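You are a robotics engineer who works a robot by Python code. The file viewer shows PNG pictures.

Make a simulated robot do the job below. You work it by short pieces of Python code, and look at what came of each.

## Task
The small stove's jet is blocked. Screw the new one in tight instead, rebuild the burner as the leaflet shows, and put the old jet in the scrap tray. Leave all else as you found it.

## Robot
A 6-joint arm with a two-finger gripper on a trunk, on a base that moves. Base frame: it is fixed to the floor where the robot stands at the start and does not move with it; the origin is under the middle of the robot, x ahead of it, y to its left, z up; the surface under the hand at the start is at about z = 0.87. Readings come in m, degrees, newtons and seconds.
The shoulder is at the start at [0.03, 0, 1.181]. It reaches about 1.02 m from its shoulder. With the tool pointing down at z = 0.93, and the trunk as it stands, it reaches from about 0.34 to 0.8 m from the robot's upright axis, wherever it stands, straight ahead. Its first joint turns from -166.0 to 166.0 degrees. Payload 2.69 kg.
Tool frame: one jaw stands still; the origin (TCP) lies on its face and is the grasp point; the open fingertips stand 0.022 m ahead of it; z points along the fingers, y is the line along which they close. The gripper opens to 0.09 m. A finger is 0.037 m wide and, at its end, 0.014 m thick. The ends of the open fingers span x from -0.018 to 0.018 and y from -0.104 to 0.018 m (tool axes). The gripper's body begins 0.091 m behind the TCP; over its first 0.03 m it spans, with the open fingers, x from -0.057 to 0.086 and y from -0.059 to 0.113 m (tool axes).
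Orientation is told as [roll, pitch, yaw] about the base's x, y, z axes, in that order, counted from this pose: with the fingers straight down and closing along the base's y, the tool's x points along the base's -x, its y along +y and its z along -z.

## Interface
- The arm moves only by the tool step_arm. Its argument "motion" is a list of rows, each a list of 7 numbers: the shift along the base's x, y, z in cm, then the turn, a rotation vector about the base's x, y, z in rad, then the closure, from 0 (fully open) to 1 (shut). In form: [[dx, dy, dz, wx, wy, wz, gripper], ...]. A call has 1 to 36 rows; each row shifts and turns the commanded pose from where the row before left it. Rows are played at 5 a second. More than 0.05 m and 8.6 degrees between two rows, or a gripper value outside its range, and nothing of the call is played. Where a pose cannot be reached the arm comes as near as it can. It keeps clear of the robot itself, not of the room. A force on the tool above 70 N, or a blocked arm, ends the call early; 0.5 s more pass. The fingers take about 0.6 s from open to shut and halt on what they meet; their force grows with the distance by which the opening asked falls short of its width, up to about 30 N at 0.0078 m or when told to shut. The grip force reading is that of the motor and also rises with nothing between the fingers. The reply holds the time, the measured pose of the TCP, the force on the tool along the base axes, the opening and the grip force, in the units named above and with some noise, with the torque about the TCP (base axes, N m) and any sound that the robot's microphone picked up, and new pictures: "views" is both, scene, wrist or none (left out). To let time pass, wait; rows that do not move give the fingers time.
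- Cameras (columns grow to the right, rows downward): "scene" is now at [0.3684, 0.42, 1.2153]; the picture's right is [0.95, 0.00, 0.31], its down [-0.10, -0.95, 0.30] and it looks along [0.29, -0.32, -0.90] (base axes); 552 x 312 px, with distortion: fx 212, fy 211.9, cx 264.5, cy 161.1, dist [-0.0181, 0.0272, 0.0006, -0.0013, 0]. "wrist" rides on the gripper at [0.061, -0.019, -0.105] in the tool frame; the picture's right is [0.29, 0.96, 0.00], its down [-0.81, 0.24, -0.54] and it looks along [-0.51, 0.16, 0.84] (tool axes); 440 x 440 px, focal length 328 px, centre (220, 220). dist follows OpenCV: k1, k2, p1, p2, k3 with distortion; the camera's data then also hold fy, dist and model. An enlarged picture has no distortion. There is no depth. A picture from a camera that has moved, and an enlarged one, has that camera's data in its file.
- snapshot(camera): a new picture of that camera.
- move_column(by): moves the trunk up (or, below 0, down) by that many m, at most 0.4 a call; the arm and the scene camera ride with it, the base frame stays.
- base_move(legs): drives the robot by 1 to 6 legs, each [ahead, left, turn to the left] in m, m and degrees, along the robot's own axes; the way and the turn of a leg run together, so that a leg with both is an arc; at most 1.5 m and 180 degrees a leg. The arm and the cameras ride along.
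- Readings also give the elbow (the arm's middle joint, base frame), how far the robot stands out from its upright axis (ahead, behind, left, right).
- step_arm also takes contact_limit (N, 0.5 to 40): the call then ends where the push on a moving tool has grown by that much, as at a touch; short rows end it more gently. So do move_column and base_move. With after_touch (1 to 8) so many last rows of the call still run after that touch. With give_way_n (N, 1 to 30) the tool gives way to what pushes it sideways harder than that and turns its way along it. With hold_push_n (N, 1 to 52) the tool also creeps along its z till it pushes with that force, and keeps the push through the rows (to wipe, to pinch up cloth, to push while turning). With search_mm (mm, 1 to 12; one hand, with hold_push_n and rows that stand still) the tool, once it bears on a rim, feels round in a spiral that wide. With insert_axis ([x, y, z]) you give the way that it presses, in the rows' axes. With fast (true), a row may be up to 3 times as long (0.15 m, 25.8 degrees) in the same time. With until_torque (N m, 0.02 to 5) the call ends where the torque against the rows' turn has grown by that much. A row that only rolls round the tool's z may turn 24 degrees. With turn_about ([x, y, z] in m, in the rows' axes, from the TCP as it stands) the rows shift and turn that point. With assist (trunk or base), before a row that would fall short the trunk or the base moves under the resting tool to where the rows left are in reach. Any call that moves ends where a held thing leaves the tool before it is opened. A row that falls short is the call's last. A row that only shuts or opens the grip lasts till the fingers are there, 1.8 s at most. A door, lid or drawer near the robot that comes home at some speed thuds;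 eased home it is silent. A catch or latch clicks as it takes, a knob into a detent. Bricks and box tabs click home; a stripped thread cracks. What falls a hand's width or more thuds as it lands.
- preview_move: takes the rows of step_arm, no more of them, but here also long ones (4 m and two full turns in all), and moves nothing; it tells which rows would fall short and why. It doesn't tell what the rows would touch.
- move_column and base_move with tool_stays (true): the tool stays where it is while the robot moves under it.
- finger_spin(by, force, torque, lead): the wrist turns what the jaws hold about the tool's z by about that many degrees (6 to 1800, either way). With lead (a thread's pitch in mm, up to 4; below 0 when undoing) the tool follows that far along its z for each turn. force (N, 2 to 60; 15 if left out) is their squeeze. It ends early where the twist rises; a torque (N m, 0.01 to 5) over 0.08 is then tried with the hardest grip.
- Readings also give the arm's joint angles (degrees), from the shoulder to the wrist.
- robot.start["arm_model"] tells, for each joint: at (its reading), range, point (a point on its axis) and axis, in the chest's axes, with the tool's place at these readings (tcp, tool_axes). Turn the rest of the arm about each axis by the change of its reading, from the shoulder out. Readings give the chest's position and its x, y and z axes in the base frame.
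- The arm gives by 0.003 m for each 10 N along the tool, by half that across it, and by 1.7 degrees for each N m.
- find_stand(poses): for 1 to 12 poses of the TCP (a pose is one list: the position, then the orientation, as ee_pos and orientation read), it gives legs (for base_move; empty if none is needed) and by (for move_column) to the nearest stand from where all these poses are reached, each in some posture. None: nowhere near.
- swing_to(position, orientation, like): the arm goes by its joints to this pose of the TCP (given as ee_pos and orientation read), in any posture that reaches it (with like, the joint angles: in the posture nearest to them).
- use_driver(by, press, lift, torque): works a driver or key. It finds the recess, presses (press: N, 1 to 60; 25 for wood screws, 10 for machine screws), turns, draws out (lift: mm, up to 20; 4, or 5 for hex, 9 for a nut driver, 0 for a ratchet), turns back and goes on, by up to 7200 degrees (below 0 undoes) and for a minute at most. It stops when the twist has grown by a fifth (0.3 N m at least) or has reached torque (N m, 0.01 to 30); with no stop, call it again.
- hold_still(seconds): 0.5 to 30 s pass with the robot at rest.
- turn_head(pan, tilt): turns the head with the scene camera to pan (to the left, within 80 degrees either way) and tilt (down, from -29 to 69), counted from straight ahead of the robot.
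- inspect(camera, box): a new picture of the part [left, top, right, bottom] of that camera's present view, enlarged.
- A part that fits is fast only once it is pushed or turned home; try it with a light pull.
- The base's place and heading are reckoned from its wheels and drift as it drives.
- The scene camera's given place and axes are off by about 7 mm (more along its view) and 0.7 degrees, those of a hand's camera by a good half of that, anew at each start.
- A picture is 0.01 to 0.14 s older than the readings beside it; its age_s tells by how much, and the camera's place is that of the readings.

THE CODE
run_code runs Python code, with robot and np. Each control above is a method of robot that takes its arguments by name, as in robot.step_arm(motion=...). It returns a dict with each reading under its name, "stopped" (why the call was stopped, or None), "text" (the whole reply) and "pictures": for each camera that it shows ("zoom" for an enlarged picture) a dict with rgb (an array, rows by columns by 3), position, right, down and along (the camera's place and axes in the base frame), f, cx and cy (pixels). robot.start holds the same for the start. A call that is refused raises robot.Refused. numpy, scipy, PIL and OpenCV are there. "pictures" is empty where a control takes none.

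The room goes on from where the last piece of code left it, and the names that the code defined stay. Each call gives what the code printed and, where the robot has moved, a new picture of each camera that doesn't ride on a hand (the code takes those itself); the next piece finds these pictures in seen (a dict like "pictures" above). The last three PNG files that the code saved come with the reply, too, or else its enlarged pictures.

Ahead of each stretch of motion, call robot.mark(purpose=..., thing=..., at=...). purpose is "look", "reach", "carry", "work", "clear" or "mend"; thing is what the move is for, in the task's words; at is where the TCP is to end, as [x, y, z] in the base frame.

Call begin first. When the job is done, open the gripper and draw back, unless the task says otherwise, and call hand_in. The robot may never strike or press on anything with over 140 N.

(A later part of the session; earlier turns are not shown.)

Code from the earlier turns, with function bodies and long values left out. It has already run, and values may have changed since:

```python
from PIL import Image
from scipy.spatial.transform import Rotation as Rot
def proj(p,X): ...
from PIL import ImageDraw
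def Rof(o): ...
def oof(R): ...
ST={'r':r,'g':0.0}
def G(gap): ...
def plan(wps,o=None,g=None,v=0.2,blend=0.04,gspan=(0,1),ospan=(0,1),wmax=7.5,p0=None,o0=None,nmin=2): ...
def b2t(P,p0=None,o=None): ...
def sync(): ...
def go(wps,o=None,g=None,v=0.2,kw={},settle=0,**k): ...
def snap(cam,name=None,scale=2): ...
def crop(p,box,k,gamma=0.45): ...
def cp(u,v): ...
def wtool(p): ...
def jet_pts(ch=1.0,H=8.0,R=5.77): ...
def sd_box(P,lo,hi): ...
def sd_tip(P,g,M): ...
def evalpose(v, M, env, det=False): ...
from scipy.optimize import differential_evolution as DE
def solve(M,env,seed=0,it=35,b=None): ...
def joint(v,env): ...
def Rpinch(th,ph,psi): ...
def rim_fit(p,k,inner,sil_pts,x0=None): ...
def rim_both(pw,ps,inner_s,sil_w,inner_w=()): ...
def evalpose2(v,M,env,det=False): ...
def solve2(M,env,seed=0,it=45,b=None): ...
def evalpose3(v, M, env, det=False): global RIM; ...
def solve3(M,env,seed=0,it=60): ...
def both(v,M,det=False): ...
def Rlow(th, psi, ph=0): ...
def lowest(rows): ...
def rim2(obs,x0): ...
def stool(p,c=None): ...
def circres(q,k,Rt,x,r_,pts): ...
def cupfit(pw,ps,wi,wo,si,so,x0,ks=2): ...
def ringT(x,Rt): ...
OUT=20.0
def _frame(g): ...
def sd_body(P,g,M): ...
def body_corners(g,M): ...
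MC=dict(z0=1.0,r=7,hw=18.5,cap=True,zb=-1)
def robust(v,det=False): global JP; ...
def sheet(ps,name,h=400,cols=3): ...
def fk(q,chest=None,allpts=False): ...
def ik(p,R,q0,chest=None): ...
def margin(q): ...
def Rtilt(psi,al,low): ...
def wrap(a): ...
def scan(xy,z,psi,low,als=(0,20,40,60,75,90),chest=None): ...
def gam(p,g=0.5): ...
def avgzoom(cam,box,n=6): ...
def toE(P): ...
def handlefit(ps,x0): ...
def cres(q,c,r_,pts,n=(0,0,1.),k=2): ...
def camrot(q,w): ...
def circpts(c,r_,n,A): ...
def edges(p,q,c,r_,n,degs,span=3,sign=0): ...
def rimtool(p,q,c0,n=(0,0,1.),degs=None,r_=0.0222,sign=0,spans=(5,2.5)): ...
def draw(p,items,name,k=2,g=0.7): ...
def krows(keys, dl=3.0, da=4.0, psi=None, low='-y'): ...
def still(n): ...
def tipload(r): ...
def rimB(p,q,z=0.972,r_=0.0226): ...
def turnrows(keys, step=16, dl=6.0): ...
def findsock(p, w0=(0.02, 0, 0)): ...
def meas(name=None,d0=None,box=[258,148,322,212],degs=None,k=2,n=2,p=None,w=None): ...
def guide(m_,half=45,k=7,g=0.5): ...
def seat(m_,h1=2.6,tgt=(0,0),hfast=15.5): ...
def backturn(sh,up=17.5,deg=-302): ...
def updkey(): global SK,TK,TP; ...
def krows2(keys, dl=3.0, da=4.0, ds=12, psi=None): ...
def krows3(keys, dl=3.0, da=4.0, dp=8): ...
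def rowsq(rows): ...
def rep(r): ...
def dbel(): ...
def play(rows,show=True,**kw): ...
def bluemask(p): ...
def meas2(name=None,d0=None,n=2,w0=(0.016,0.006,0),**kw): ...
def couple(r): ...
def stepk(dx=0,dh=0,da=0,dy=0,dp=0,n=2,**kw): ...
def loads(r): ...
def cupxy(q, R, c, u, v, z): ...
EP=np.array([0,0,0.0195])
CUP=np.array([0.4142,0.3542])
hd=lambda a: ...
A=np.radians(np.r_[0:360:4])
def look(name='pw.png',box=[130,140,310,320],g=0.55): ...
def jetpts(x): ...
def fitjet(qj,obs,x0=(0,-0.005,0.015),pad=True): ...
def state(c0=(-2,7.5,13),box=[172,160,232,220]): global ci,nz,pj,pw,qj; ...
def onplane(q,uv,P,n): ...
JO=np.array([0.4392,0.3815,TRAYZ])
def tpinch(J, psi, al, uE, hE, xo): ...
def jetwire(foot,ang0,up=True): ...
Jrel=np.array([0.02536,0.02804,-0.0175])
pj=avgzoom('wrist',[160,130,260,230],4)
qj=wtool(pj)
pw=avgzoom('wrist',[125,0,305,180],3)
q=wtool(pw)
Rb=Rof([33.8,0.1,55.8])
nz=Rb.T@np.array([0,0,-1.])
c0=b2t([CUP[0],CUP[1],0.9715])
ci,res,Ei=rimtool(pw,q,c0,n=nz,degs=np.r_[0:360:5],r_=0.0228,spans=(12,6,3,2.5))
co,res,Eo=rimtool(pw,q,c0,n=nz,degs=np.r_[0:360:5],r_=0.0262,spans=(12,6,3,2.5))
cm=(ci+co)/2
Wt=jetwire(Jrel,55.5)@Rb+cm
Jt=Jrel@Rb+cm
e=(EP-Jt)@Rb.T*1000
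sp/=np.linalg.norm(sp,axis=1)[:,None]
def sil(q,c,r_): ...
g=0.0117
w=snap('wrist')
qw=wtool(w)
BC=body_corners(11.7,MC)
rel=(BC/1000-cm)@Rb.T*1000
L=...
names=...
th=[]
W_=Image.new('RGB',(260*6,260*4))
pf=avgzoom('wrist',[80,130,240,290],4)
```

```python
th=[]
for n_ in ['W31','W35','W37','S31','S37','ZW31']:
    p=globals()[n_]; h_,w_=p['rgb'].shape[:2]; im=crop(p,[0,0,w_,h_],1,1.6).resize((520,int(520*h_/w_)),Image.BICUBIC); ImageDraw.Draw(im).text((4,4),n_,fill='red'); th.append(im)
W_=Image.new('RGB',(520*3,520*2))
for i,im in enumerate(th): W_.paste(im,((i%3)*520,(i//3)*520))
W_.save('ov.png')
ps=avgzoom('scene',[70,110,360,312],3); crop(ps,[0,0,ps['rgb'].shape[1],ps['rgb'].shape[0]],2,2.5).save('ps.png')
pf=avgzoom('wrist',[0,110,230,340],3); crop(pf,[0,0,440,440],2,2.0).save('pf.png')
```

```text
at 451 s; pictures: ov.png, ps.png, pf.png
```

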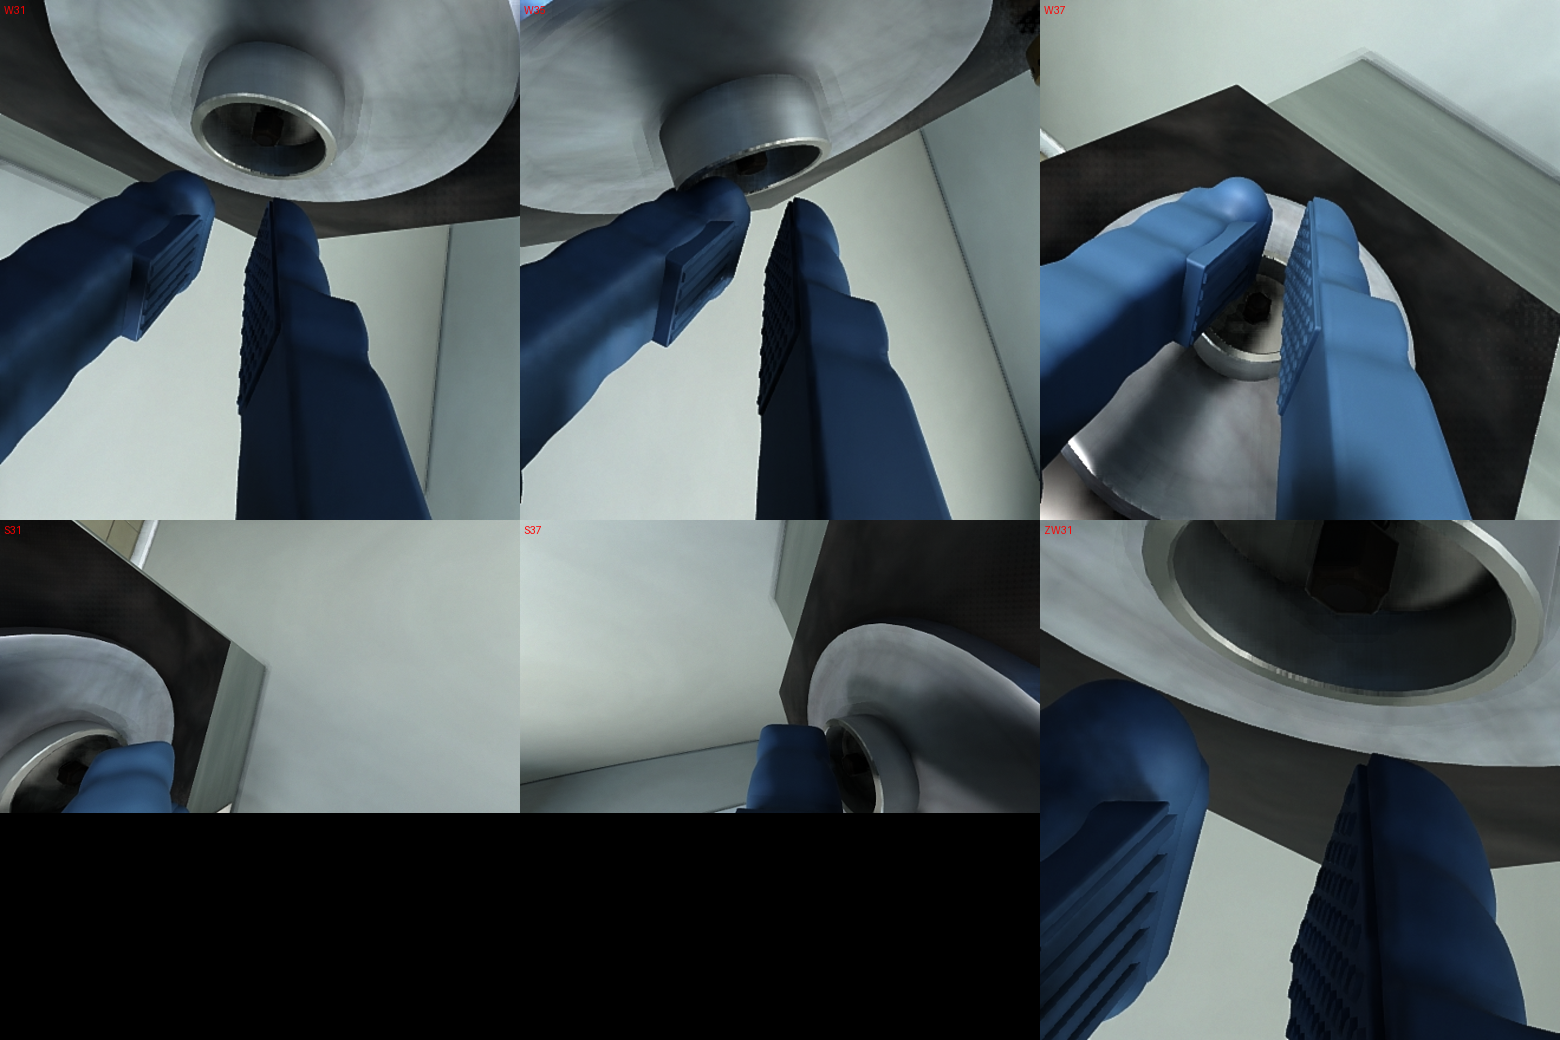

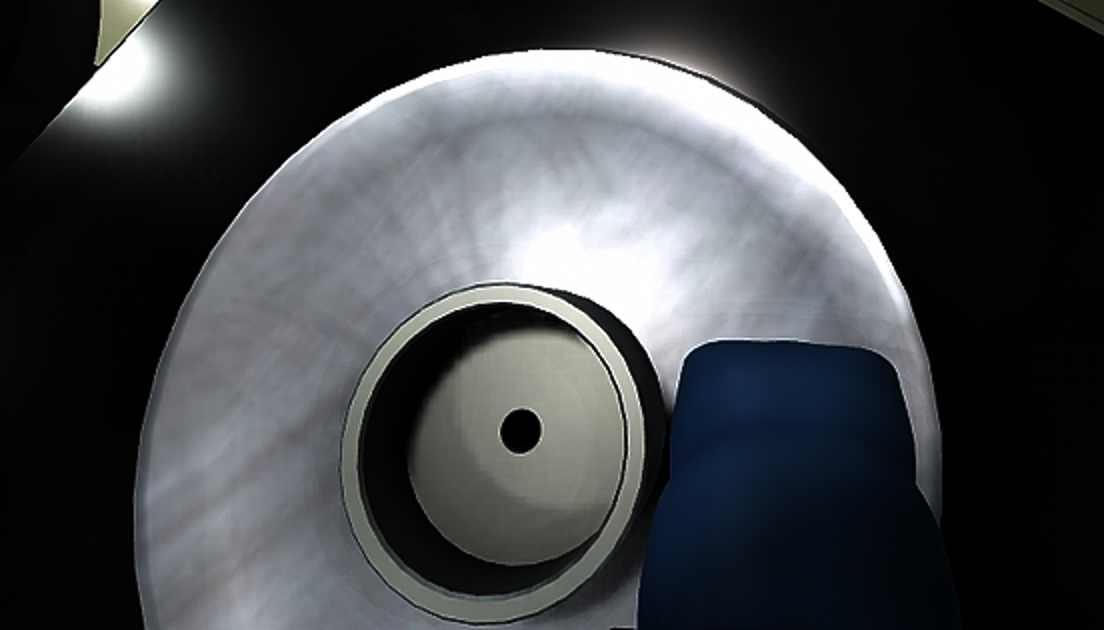

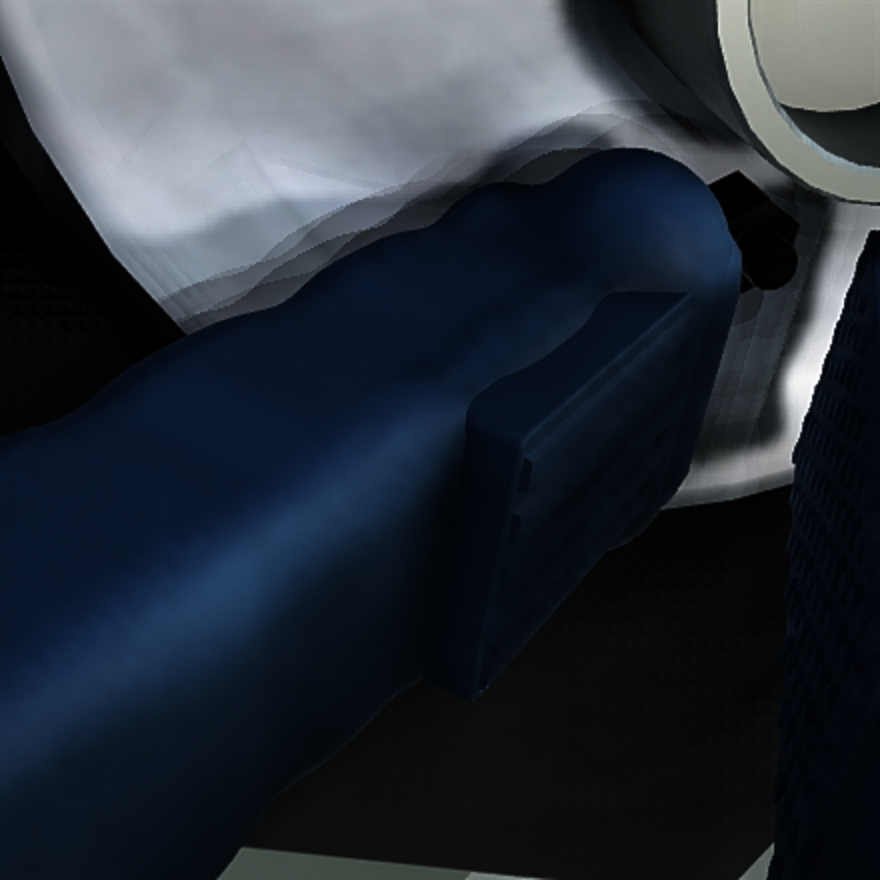

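```python
JR=np.array([25.36+0.4,28.04-0.5,0.])   # jet's foot from the cup's axis, mm; z from the tray's floor
def ground(P):
    rr=np.hypot(P[:,0],P[:,1]); return np.where(rr>77,-3,np.clip((rr-58)/(71-58),0,1)*7.0)
def Rt(psi,al,be): return Rot.from_rotvec(hd(psi)*np.radians(be)).as_matrix()@Rtilt(psi,al,'-y')
xs=np.linspace(-17.5,17.5,8)
FJ=np.array([[x,y,z] for x in xs for y in (0,13) for z in (19.5,)]+[[x,y,z] for x in (-17.5,17.5) for y in np.linspace(0,13,4) for z in np.linspace(-12,19.5,12)])
def fing(g,d=3.6):
    B=body_corners(g,MC); ax,nn=_frame(g); c0=B[0].copy(); c0[0]=0
    body=np.array([c0+[x,0,0]+ax*(d*1.1-s_)+nn*t for x in xs for s_ in (0,6,12,20) for t in (0,)]+[c0+[x,0,0]+ax*(d*1.1-s_)+nn*t for x in (-17.5,17.5) for s_ in (0,6,12,20) for t in (6,13)])
    cap=np.array([[x,-g-7,1+0.25*(g-10)] for x in np.linspace(-11.5,11.5,5)])
    return body,cap
JPt=jetwire(np.zeros(3),55.5)*1000
def tp(v,det=False):
    psi,al,be,xo,g0=v; R=Rt(psi,al,be)
    Jl=JPt@R; 
    best=None
    def place(h,c):
        # pad face c from the jet, pad edge h above the floor at the jet's section
        y0=Jl[:,1].max()+c
        z=(h-(R[2,0]*0+R[2,1]*y0))/R[2,2]
        E=R@np.array([0,y0,z]); return JR+E-R@np.array([xo,0,19.5])
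    for h in np.arange(0,14,0.25):
        o=place(h,1.0); body,cap=fing(g0); P=np.vstack([FJ,body])@R.T+o; C=cap@R.T+o
        if (P[:,2]-ground(P)).min()>0.3 and (C[:,2]-7-ground(C)).min()>0.3: break
    rr=np.hypot(P[:,0],P[:,1]); cl=np.maximum(rr-26.5,P[:,2]-18.5).min(); rc=np.hypot(C[:,0],C[:,1]); cl2=(rc-33.5).min()
    Jt_=(JPt+JR-o)@R; free=sd_tip(Jt_,g0,MC).min()
    Jt_=Jt_+[0,1.0,0]
    for g in np.arange(g0,0,-0.1):
        sd=sd_tip(Jt_,g,MC)
        if sd.min()<0: break
    k=sd.argmin(); cc=np.array([np.clip(Jt_[k,0],-11.5,11.5),-g-7,1+0.25*(g-10)])@R.T+o
    cost=cc[2]+3*max(0,1.5-cl)+3*max(0,1.5-cl2)+3*max(0,1.5-free)+2*max(0,abs(xo)-10)
    return (cost,dict(h=h,cl=cl,cl2=cl2,free=free,g=g,hc=cc[2],touch=JPt[k].round(1),o=o,R=R)) if det else cost
print(tp([145.8,33.8,0,9,11.7],True)[1])
s_=DE(tp,[(100,170),(10,40),(-25,25),(0,12),(8,14)],popsize=8,maxiter=25,seed=1,polish=False,tol=0); print(s_.x.round(1),tp(s_.x,True))
```

```text
{'h': np.float64(11.5), 'cl': np.float64(2.262880053015923), 'cl2': np.float64(10.526763564700033), 'free': np.float64(11.334158543247252), 'g': np.float64(0.1000000000000405), 'hc': np.float64(24.98020037297684), 'touch': array([ 2.6, -1.5, 11.8]), 'o': array([36.1547, 31.3574, 27.7042]), 'R': array([[-0.5621, -0.6873, -0.4601],
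       [-0.8271,  0.4671,  0.3127],
       [-0.    ,  0.5563, -0.831 ]])}
[127.4  30.1  -7.4   9.9   9.7] (np.float64(13.800969083675604), {'h': np.float64(1.5), 'cl': np.float64(1.4432983618753887), 'cl2': np.float64(1.667482979841587), 'free': np.float64(1.0977777161826747), 'g': np.float64(5.050991106417197), 'hc': np.float64(12.424197317849794), 'touch': array([ 2.5, -5.2,  7.5]), 'o': array([31.4422, 32.3524, 19.5121]), 'R': array([[-0.7882, -0.5765, -0.2152],
       [-0.6017,  0.6487,  0.4661],
       [-0.1291,  0.4968, -0.8582]])})
at 451 s; pictures: none, as the robot has not moved
```

```python
c_,D=tp([129,29,-7.5,9.5,11.7],True); print({k:v for k,v in D.items() if k not in 'R'})
o_now=-(Rb@cm)*1000+[0,0,18.0]; print(o_now)
sync(); 
dp=(D['o']-o_now)/1000; print(dp*1000)
tgtR=D['R']
p_t=ST['cmd']+dp
rows=plan([p_t+[0,0,0.0075]],oof(tgtR),None,v=0.03,p0=ST['cmd'],o0=oof(ST['cmdR']),wmax=5)
# first row lifts off the lip
rows[0][2]+=0.15; rows[-1][2]-=0.15
p=o_now.copy(); R=Rb.copy()
for w_ in rows:
    p=p+np.array(w_[:3])*10; R=Rot.from_rotvec(w_[3:6]).as_matrix()@R; body,cap=fing(11.9); P=np.vstack([FJ,body])@R.T+p; C=cap@R.T+p; rr=np.hypot(P[:,0],P[:,1])
    print('ground %.1f cup %.1f jet %.1f'%((P[:,2]-ground(P)).min(),np.maximum(rr-26.5,P[:,2]-18.5).min(),sd_tip((JPt+JR-p)@R,11.9,MC).min()))
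r=play(rows+still(1),contact_limit=5)
def jetlook(hT=18.0):
    global pw,pj,qj,cm,Rb,nz,o_now
    pw=avgzoom('wrist',[125,0,325,200],3); q=wtool(pw); Rb=Rof(ST['r']['orientation']); nz=Rb.T@np.array([0,0,-1.])
    c0=b2t([CUP[0],CUP[1],0.9715])
    ci,res,Ei=rimtool(pw,q,c0,n=nz,degs=np.r_[0:360:5],r_=0.0228,spans=(9,5,3,2.5)); co,res2,Eo=rimtool(pw,q,ci,n=nz,degs=np.r_[0:360:5],r_=0.0262,spans=(5,3,2.5)); print(ci*1000,co*1000,res,res2)
    cm=(ci+co)/2; o_now=-(Rb@cm)*1000+[0,0,hT]; print('tool origin',o_now,'wanted',D['o'])
    pj=avgzoom('wrist',[160,130,260,230],4); qj=wtool(pj)
    draw(pj,[(proj(qj,(JPt+JR-o_now)@Rb/1000),'red')],'o2.png',2,0.6)
jetlook()
```

```text
{'h': np.float64(2.75), 'cl': np.float64(0.6812840976983274), 'cl2': np.float64(2.25863167701759), 'free': np.float64(3.43463995338451), 'g': np.float64(0.1000000000000405), 'hc': np.float64(17.665808118696244), 'touch': array([ 1.5, -2.6, 11.8]), 'o': array([31.2   , 31.676 , 20.8992])}
[30.9776 35.1266 27.6725]
[ 0.2224 -3.4506 -6.7733]
ground 2.7 cup 2.5 jet 6.3
ground 4.1 cup 2.6 jet 6.5
ground 5.6 cup 2.7 jet 6.8
ground 7.1 cup 2.7 jet 7.1
ground 8.5 cup 2.6 jet 7.5
ground 7.7 cup 2.6 jet 6.9
t: 452.6 | ee_pos: [0.4455, 0.3874, 0.9796] | orientation: [28.9, -7.3, 38.8] | wrist_force: [-0.8, 1.0, -0.2] | wrist_torque: [0.0, 0.03, -0.01] | finger_gap: 0.0126 | finger_force: 0.0 | joint angles: [-31.1, 39.7, 0.0, 104.3, 46.2, 43.2, -46.1]
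   > joints allow a turn about the tool's z of: [220.0, -120.0]
[45.2257 -7.9235 -0.2903] [44.6337 -7.7395  0.0982] 0.11315295991356535 0.04478379908052013
tool origin [30.0716 33.0035 27.2999] wanted [31.2    31.676  20.8992]
at 453 s; pictures: scene, o2.png
```

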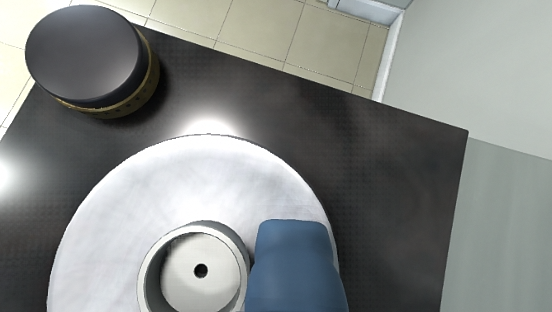

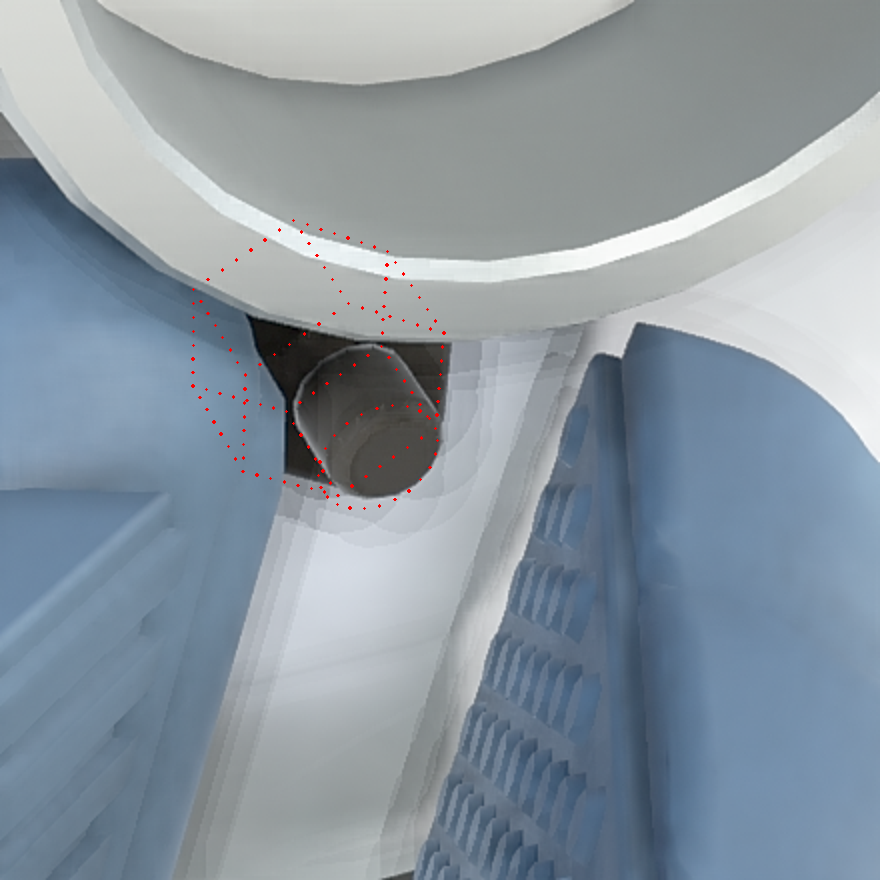

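```python
sh=(np.array([1.1,-1.3,0])+hd(39)*0.9)/10; g=ST['g']
rows=[[*(sh*0.6+[0,0,-0.1]),0,0,0,g],[*(sh*0.4+[0,0,-0.15]),0,0,0,g]]+[[0,0,-0.16,0,0,0,g]]*5
r=play(rows+still(1),contact_limit=2.5)
jetlook()
def report(g):
    body,cap=fing(g,0); F_=FJ@Rb.T+o_now; B_=body@Rb.T+o_now; C=cap@Rb.T+o_now
    print('fixed jaw low %.1f (vs ground %.1f) | body low %.1f (vs ground %.1f) | capsule centre'%(F_[:,2].min(),(F_[:,2]-ground(F_)).min(),B_[:,2].min(),(B_[:,2]-ground(B_)).min()),C[:,2].round(1),'cup %.1f'%np.maximum(np.hypot(F_[:,0],F_[:,1])-26.5,F_[:,2]-18.5).min())
    Jt_=(JPt+JR-o_now)@Rb; print('jet to pad %.1f to tip %.1f'%(-Jt_[:,1].max(),sd_tip(Jt_,g,MC).min()),'jet foot in tool',((JR-o_now)@Rb).round(1))
report(r['finger_gap']*1000)
```

```text
t: 454.2 | ee_pos: [0.4483, 0.3869, 0.9766] | orientation: [28.9, -7.2, 38.9] | wrist_force: [0.6, 0.2, 0.8] | wrist_torque: [0.0, -0.01, -0.01] | finger_gap: 0.0126 | finger_force: 0.0 | joint angles: [-30.9, 40.3, 0.0, 103.9, 46.2, 43.1, -46.5] | stopped: stopped in row 6: the force on the tool changed by as much as was asked; the commanded pose now lies on the row's line, as far along as the tool got
   > joints allow a turn about the tool's z of: [220.0, -120.0]
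   > stopped in row 6: the force on the tool changed by as much as was asked; the commanded pose now lies on the row's line, as far along as the tool got
[45.715 -4.349 -2.142] [45.4986 -3.9346 -2.7348] 0.0798452684521167 0.04030182884821702
tool origin [32.2197 32.1509 23.5941] wanted [31.2    31.676  20.8992]
fixed jaw low 4.4 (vs ground 4.4) | body low 5.7 (vs ground 4.2) | capsule centre [14.2 13.5 12.8 12.1 11.3] cup 2.3
jet to pad 2.0 to tip 4.9 jet foot in tool [ 10.8 -10.4  19.9]
at 454 s; pictures: scene, o2.png
```

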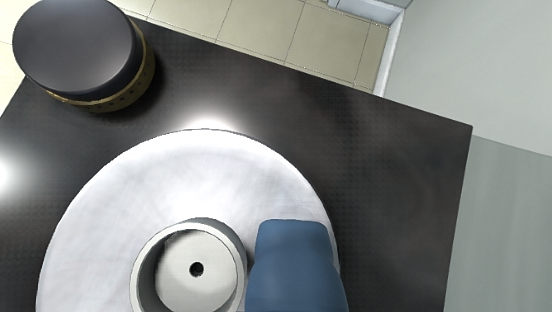

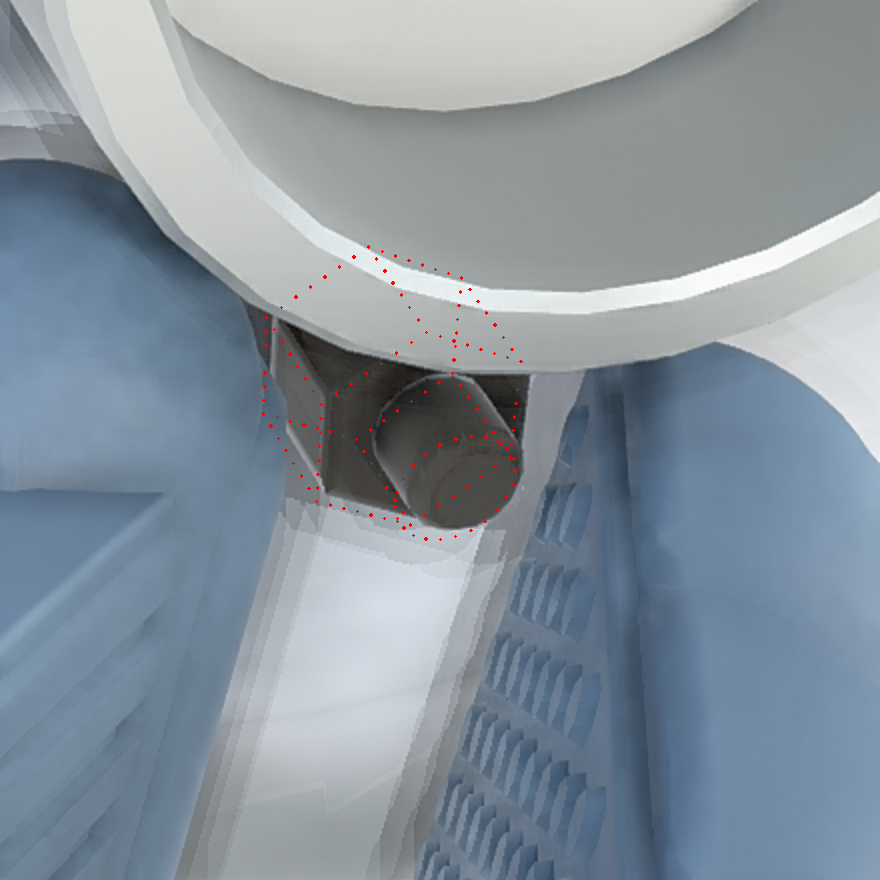

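```python
r=play([[0,0,-0.13,0,0,0,g]]*4+still(3),contact_limit=6)
jetlook(); report(r['finger_gap']*1000)
print(np.array(r['wrist_torque'])@Rb, np.array(r['wrist_force'])@Rb)
```

```text
t: 455.5 | ee_pos: [0.4482, 0.3868, 0.9762] | orientation: [28.8, -7.2, 38.9] | wrist_force: [0.6, 1.1, 1.9] | wrist_torque: [0.02, 0.0, 0.03] | finger_gap: 0.0117 | finger_force: 0.0 | joint angles: [-30.9, 40.3, 0.0, 103.9, 46.2, 43.0, -46.5] | stopped: stopped in row 4: the force on the tool changed by as much as was asked; the commanded pose now lies on the row's line, as far along as the tool got
   > joints allow a turn about the tool's z of: [220.0, -120.0]
   > stopped in row 4: the force on the tool changed by as much as was asked; the commanded pose now lies on the row's line, as far along as the tool got
[45.5764 -4.1959 -2.5792] [45.2797 -3.7942 -3.0174] 0.0849045167737178 0.04139615091948087
tool origin [32.0739 32.1227 23.1865] wanted [31.2    31.676  20.8992]
fixed jaw low 4.0 (vs ground 4.0) | body low 5.9 (vs ground 4.7) | capsule centre [14.5 13.7 13.  12.3 11.6] cup 2.2
jet to pad 1.8 to tip 4.3 jet foot in tool [ 10.6 -10.2  19.5]
[-0.0192  0.0024 -0.0304] [-1.3875  1.2569 -1.2942]
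at 456 s; pictures: scene, o2.png
```

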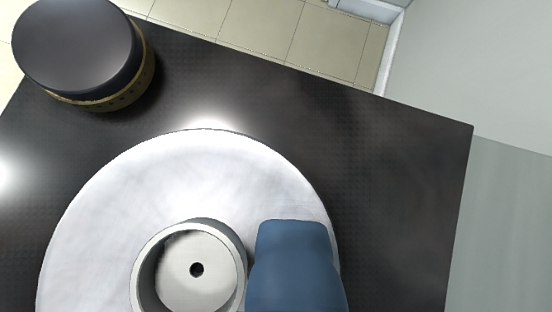

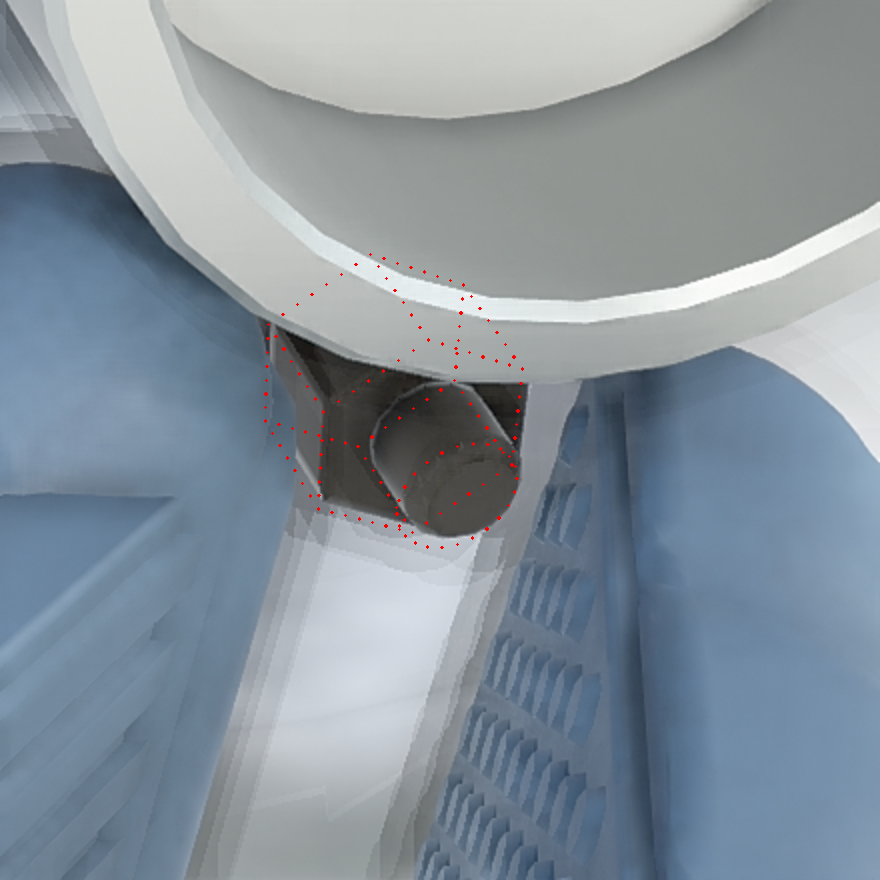

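```python
rows=[[0,0,-0.10,0,0,0,G(0.009)],[0,0,-0.12,0,0,0,G(0.007)],[0,0,-0.12,0,0,0,G(0.0055)],[0,0,-0.06,0,0,0,G(0.0035)]]
r=play(rows+[[0,0,0,0,0,0,G(0.0035)]]*3)
jetlook(); report(r['finger_gap']*1000)
```

```text
t: 457.1 | ee_pos: [0.4476, 0.3862, 0.9721] | orientation: [28.9, -7.3, 39.1] | wrist_force: [-0.9, -0.8, 4.0] | wrist_torque: [-0.02, 0.06, 0.05] | finger_gap: 0.0003 | finger_force: 23.8 | joint angles: [-30.9, 40.6, 0.0, 104.1, 46.6, 42.7, -47.2]
   > mean force: [-0.4, 0.02, 4.19]
   > joints allow a turn about the tool's z of: [220.0, -120.0]
[46.2903 -0.5905 -8.4201] [46.1295 -0.8812 -8.4542] 0.16901778946068827 0.1207073971099034
tool origin [33.268  33.1553 16.9792] wanted [31.2    31.676  20.8992]
fixed jaw low -2.2 (vs ground -3.0) | body low 7.6 (vs ground 7.5) | capsule centre [16.2 15.5 14.7 14.  13.3] cup 2.2
jet to pad -1.2 to tip -2.2 jet foot in tool [11.5 -7.2 13.9]
at 457 s; pictures: scene, o2.png
```

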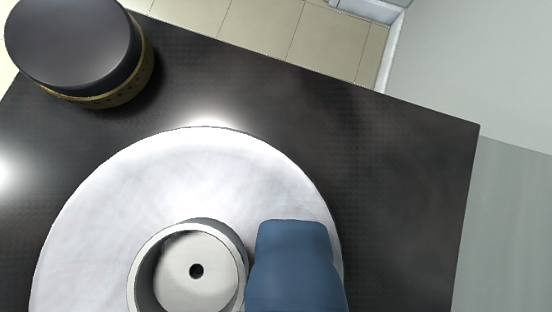

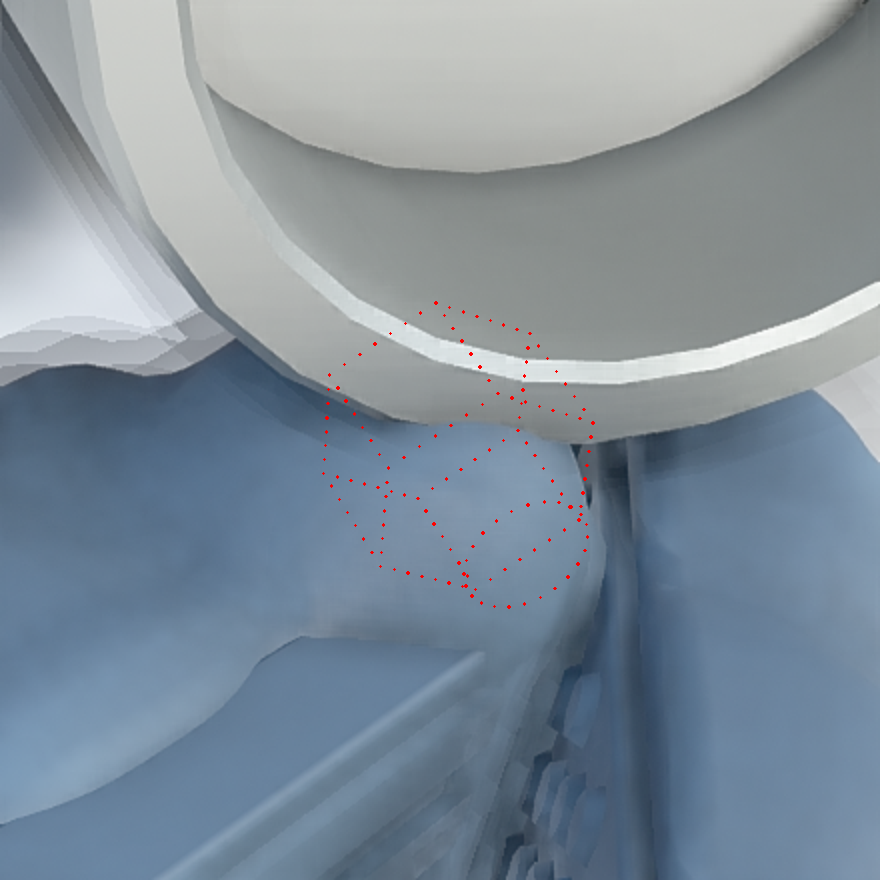

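```python
pz=avgzoom('wrist',[200,165,250,215],5); crop(pz,[0,0,440,440],2,0.5).save('pz.png')
ps=avgzoom('scene',[200,205,340,284],4); crop(ps,[0,0,ps['rgb'].shape[1],ps['rgb'].shape[0]],2,0.7).save('ps.png')
w=snap('wrist','w.png',2)
```

```text
at 457 s; pictures: pz.png, ps.png, w.png
```

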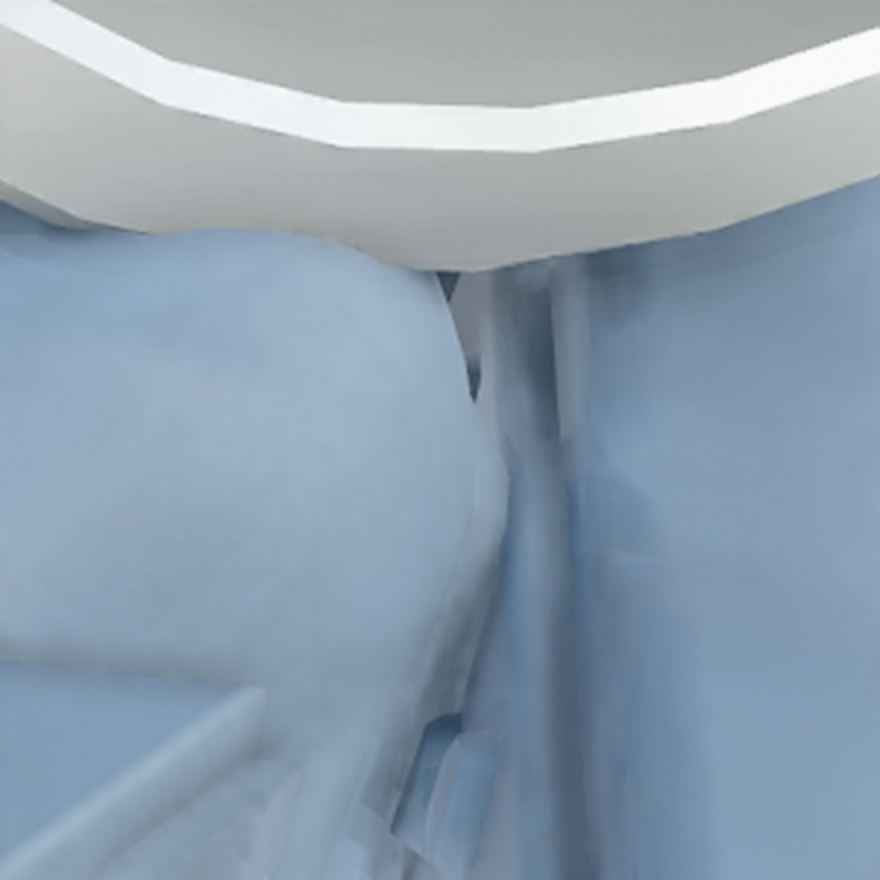

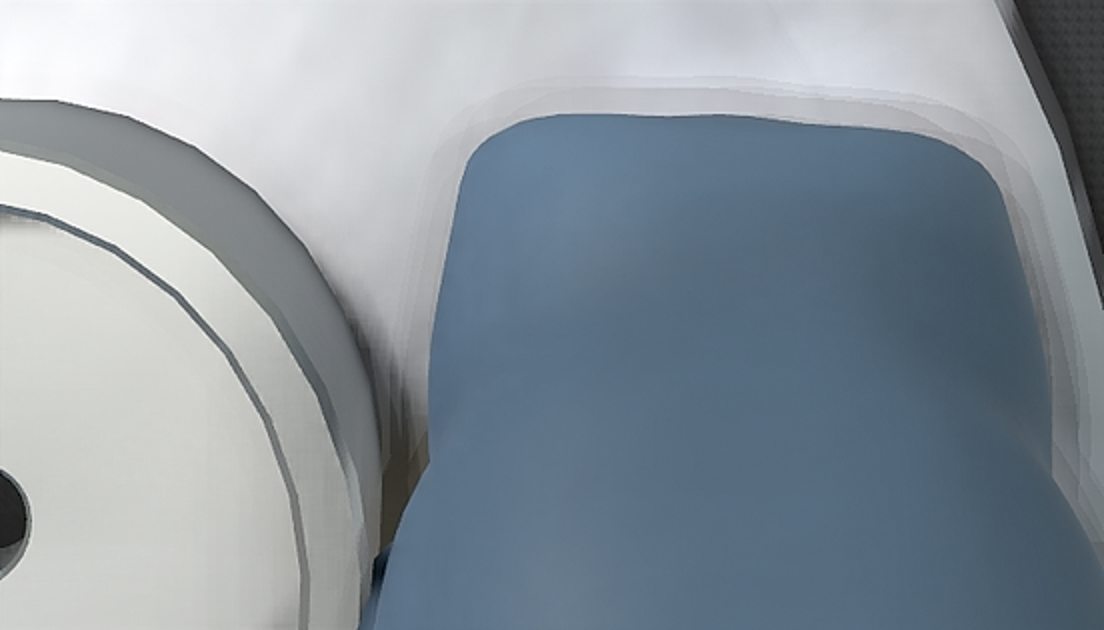

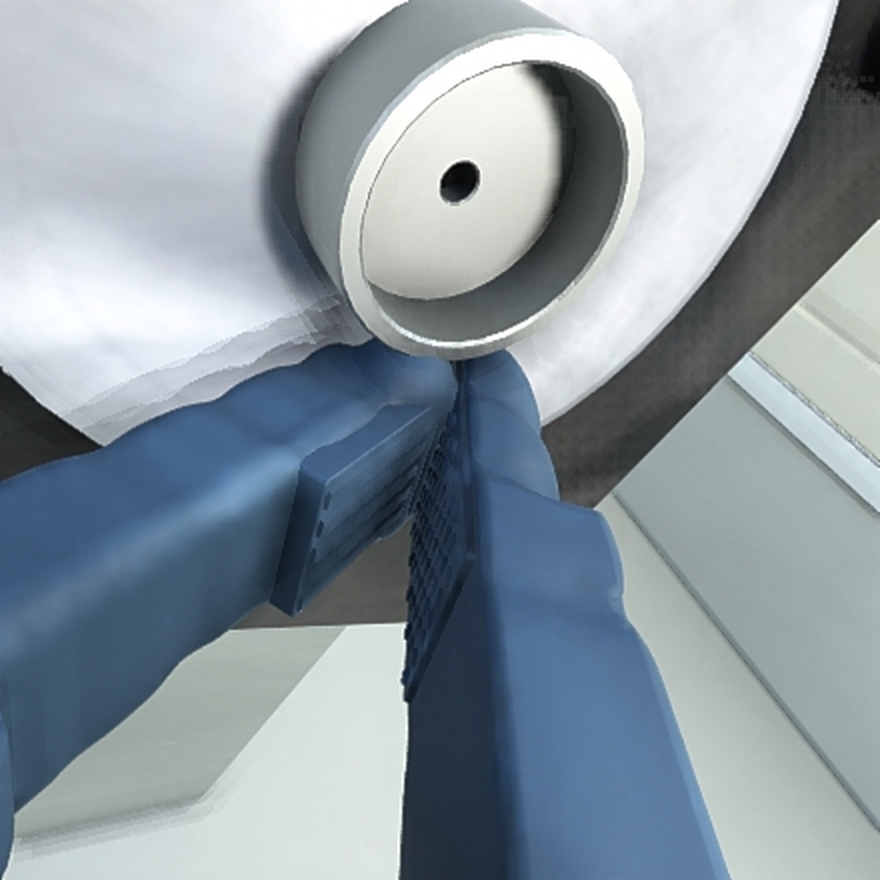

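```python
robot.mark(purpose='mend',thing='old jet: lift to see whether it is held',at=list((ST['cmd']+[0,0,0.02]).round(4)))
r=go([ST['cmd']+hd(39)*0.004+[0,0,0.022]],v=0.05,settle=1)
w=snap('wrist','w.png',2)
ps=avgzoom('scene',[170,180,340,276],4); crop(ps,[0,0,ps['rgb'].shape[1],ps['rgb'].shape[0]],2,0.7).save('ps.png')
```

```text
t: 458.2 | ee_pos: [0.4474, 0.3869, 0.9811] | orientation: [28.8, -7.2, 38.6] | wrist_force: [0.4, 0.2, 0.5] | wrist_torque: [0.01, 0.01, 0.0] | finger_gap: 0.0041 | finger_force: 0.0 | joint angles: [-31.0, 39.7, 0.0, 104.0, 45.9, 43.1, -45.7] | stopped: stopped in row 4: the held thing left the tool; the commanded pose is now the measured one
   > joints allow a turn about the tool's z of: [210.0, -120.0]
   > stopped in row 4: the held thing left the tool; the commanded pose is now the measured one
  cmd [0.4474 0.3869 0.9811] cam pose [0.4465 0.3869 0.9815] [28.7249 -7.3818 38.5843]
at 458 s; pictures: scene, w.png, ps.png
```

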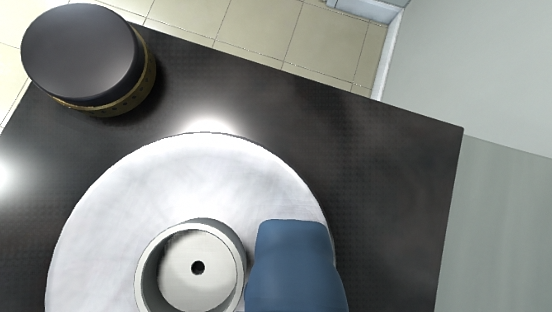

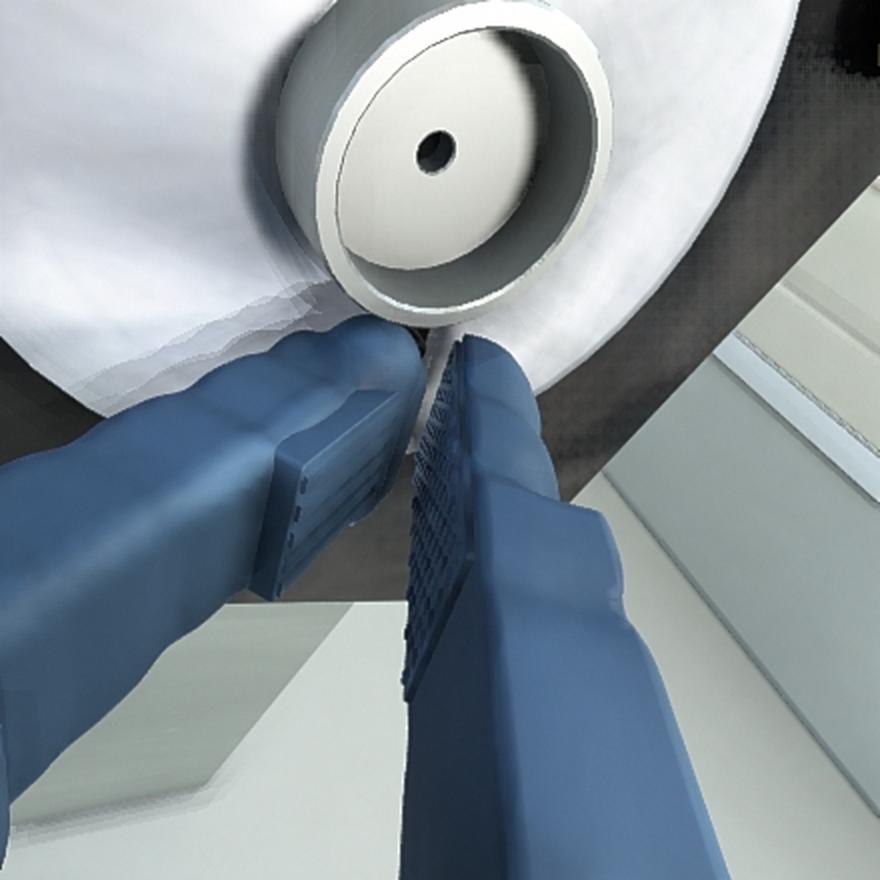

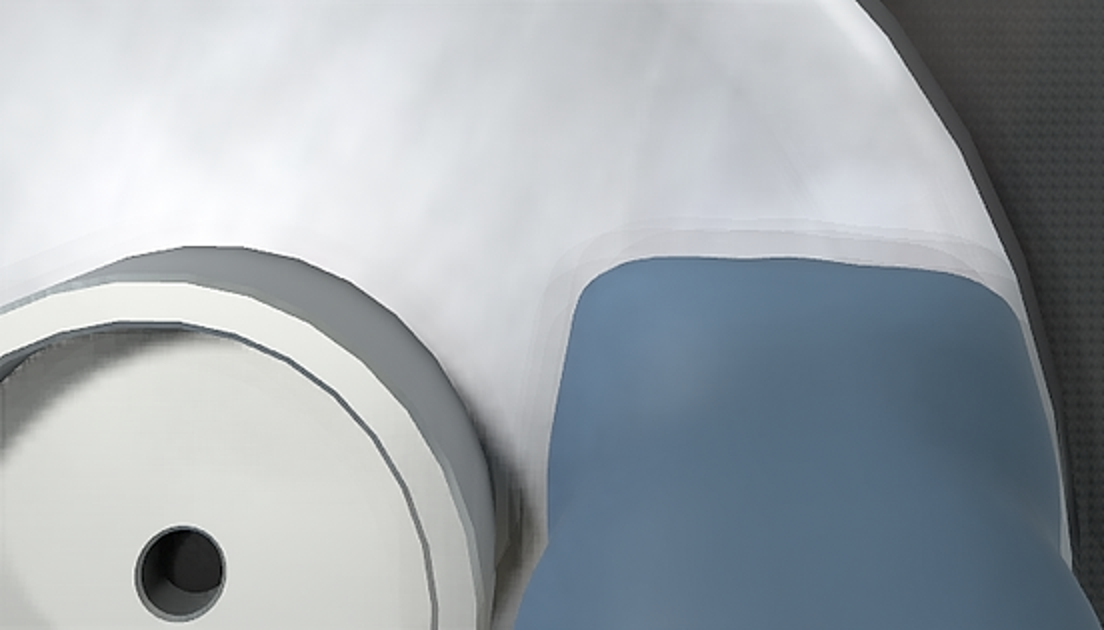

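```python
r=go([ST['cmd']+hd(39)*0.006+hd(309)*0.004+[0,0,0.02]],g=G(0.022),v=0.05,settle=2,gspan=(0.4,1))
w=snap('wrist','w.png',2)
Jt=b2t(JO+[0,0,0.0075]); u,v=proj(wtool(w),Jt)[0]
pj=avgzoom('wrist',[int(u)-30,int(v)-30,int(u)+30,int(v)+30],4); crop(pj,[0,0,440,440],2,0.6).save('pj.png'); qj=wtool(pj)
```

```text
t: 459.4 | ee_pos: [0.4548, 0.3876, 1.0017] | orientation: [28.7, -6.9, 38.6] | wrist_force: [-0.1, -0.1, 0.1] | wrist_torque: [-0.04, 0.0, 0.04] | finger_gap: 0.0221 | finger_force: 0.1 | joint angles: [-30.8, 38.2, 0.0, 102.5, 43.4, 45.5, -42.5]
   > mean force: [-0.24, 0.12, -0.03]
   > joints allow a turn about the tool's z of: [210.0, -130.0]
  cmd [0.4546 0.3876 1.0011] cam pose [0.4527 0.3872 1.0018] [28.7977 -7.0142 38.5799]
at 459 s; pictures: scene, w.png, pj.png
```

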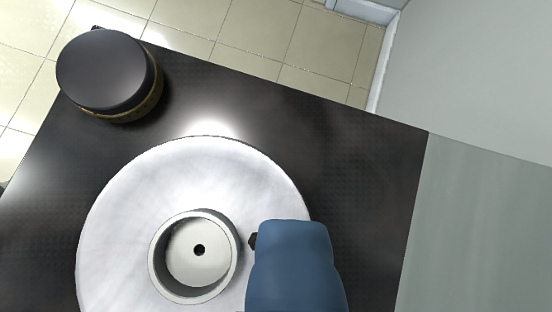

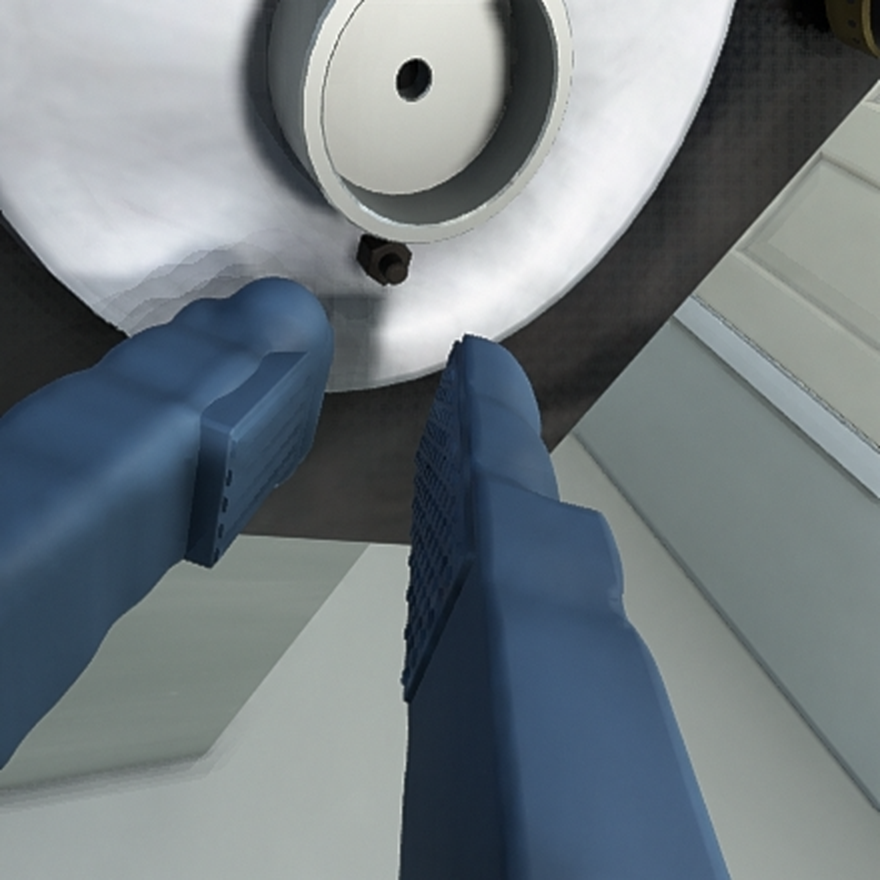

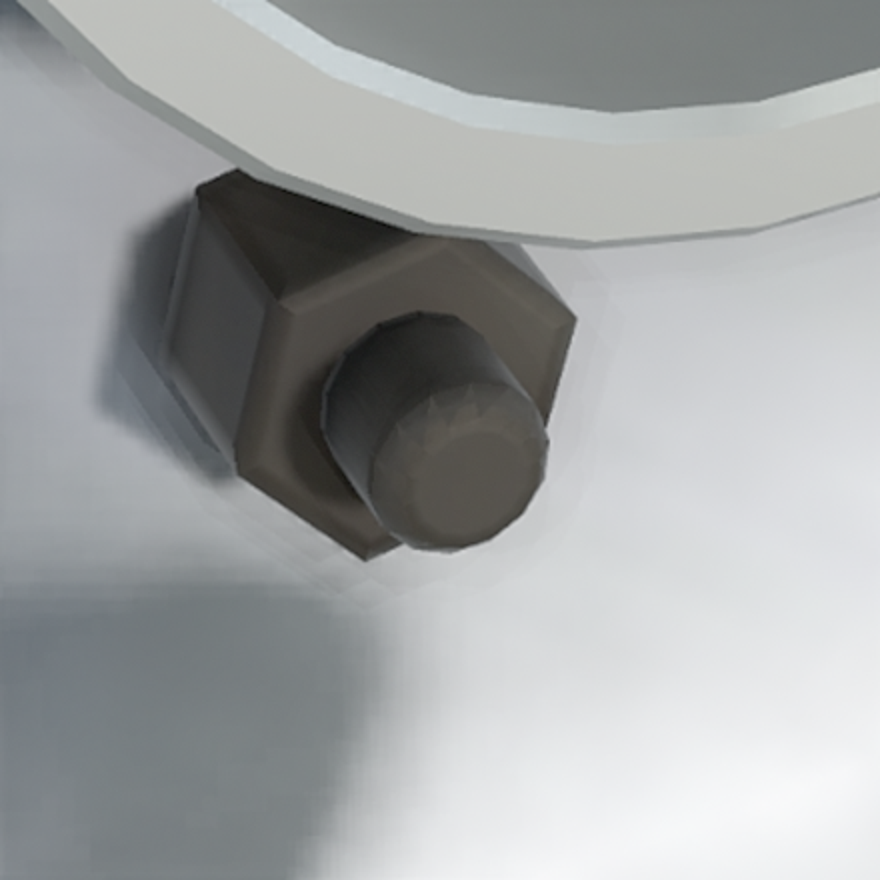

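```python
Rb=Rof(ST['r']['orientation']); nz=Rb.T@np.array([0,0,-1.])
pw=avgzoom('wrist',[130,0,300,170],3); q=wtool(pw)
c0=b2t([CUP[0],CUP[1],0.9715])
ci,res,Ei=rimtool(pw,q,c0,n=nz,degs=np.r_[60:300:5],r_=0.0228,spans=(9,5,3,2.5)); co,res2,Eo=rimtool(pw,q,ci,n=nz,degs=np.r_[60:300:5],r_=0.0262,spans=(5,3,2.5)); print(ci*1000,co*1000,res,res2)
cm=(ci+co)/2; o_now=-(Rb@cm)*1000+[0,0,18]
draw(pw,[(proj(q,circpts(ci,0.0228,nz,A)),'red'),(proj(q,circpts(co,0.0262,nz,A)),'yellow'),(proj(q,circpts(cm+nz*0.014,0.00385,nz,A)),'lime')],'o.png',2,0.6)
px=np.array([(279,303),(236,470),(366,560),(577,319)])/2
Pp=np.array([onplane(qj,u,cm+nz*0.0105,nz) for u in px]); Pb=(Pp-cm)@Rb.T*1000
from scipy.optimize import least_squares
best=min((least_squares(lambda x:(np.c_[x[0]+x[3]*np.cos(np.radians(x[2]+sg*60*np.array([0,1,2,4]))),x[1]+x[3]*np.sin(np.radians(x[2]+sg*60*np.array([0,1,2,4])))]-Pb[:,:2]).ravel(),[25,28,a0,5.77]) for sg in (1,-1) for a0 in (0,120,240)),key=lambda s:s.cost)
print(best.x,best.x[2]%60,best.cost)
# where the finger's outer corner stood at the two touches
for o_,ori_,g_ in [((30.98,35.13,27.67),[33.8,0.1,55.8],12.0),((32.22,32.15,23.59),[28.9,-7.2,38.9],12.6),((32.07,32.12,23.19),[28.8,-7.2,38.9],11.7)]:
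    B_=body_corners(g_,MC)[[0,4]]@Rof(ori_).T+o_; F_=np.array([[-17.5,0,19.5],[17.5,0,19.5]])@Rof(ori_).T+o_; print(np.hypot(B_[:,0],B_[:,1]).round(1),B_[:,2].round(1),'jaw',np.hypot(F_[:,0],F_[:,1]).round(1),F_[:,2].round(1))
```

```text
[ 55.8054 -14.1446  19.7584] [ 54.933  -13.9475  21.3181] 0.11869200916281644 0.04975049315030303
[ 25.4042  27.249  -77.4885   5.7851] 42.511548017722916 0.012896541596942786
[71.7 43.5] [9.8 9.9] jaw [64.1 29.4] [11.4 11.5]
[68.8 38.1] [10.   5.6] jaw [66.3 33.2] [8.8 4.5]
[68.4 37.5] [10.3  5.9] jaw [66.2 33.1] [8.4 4. ]
at 459 s; pictures: o.png
```

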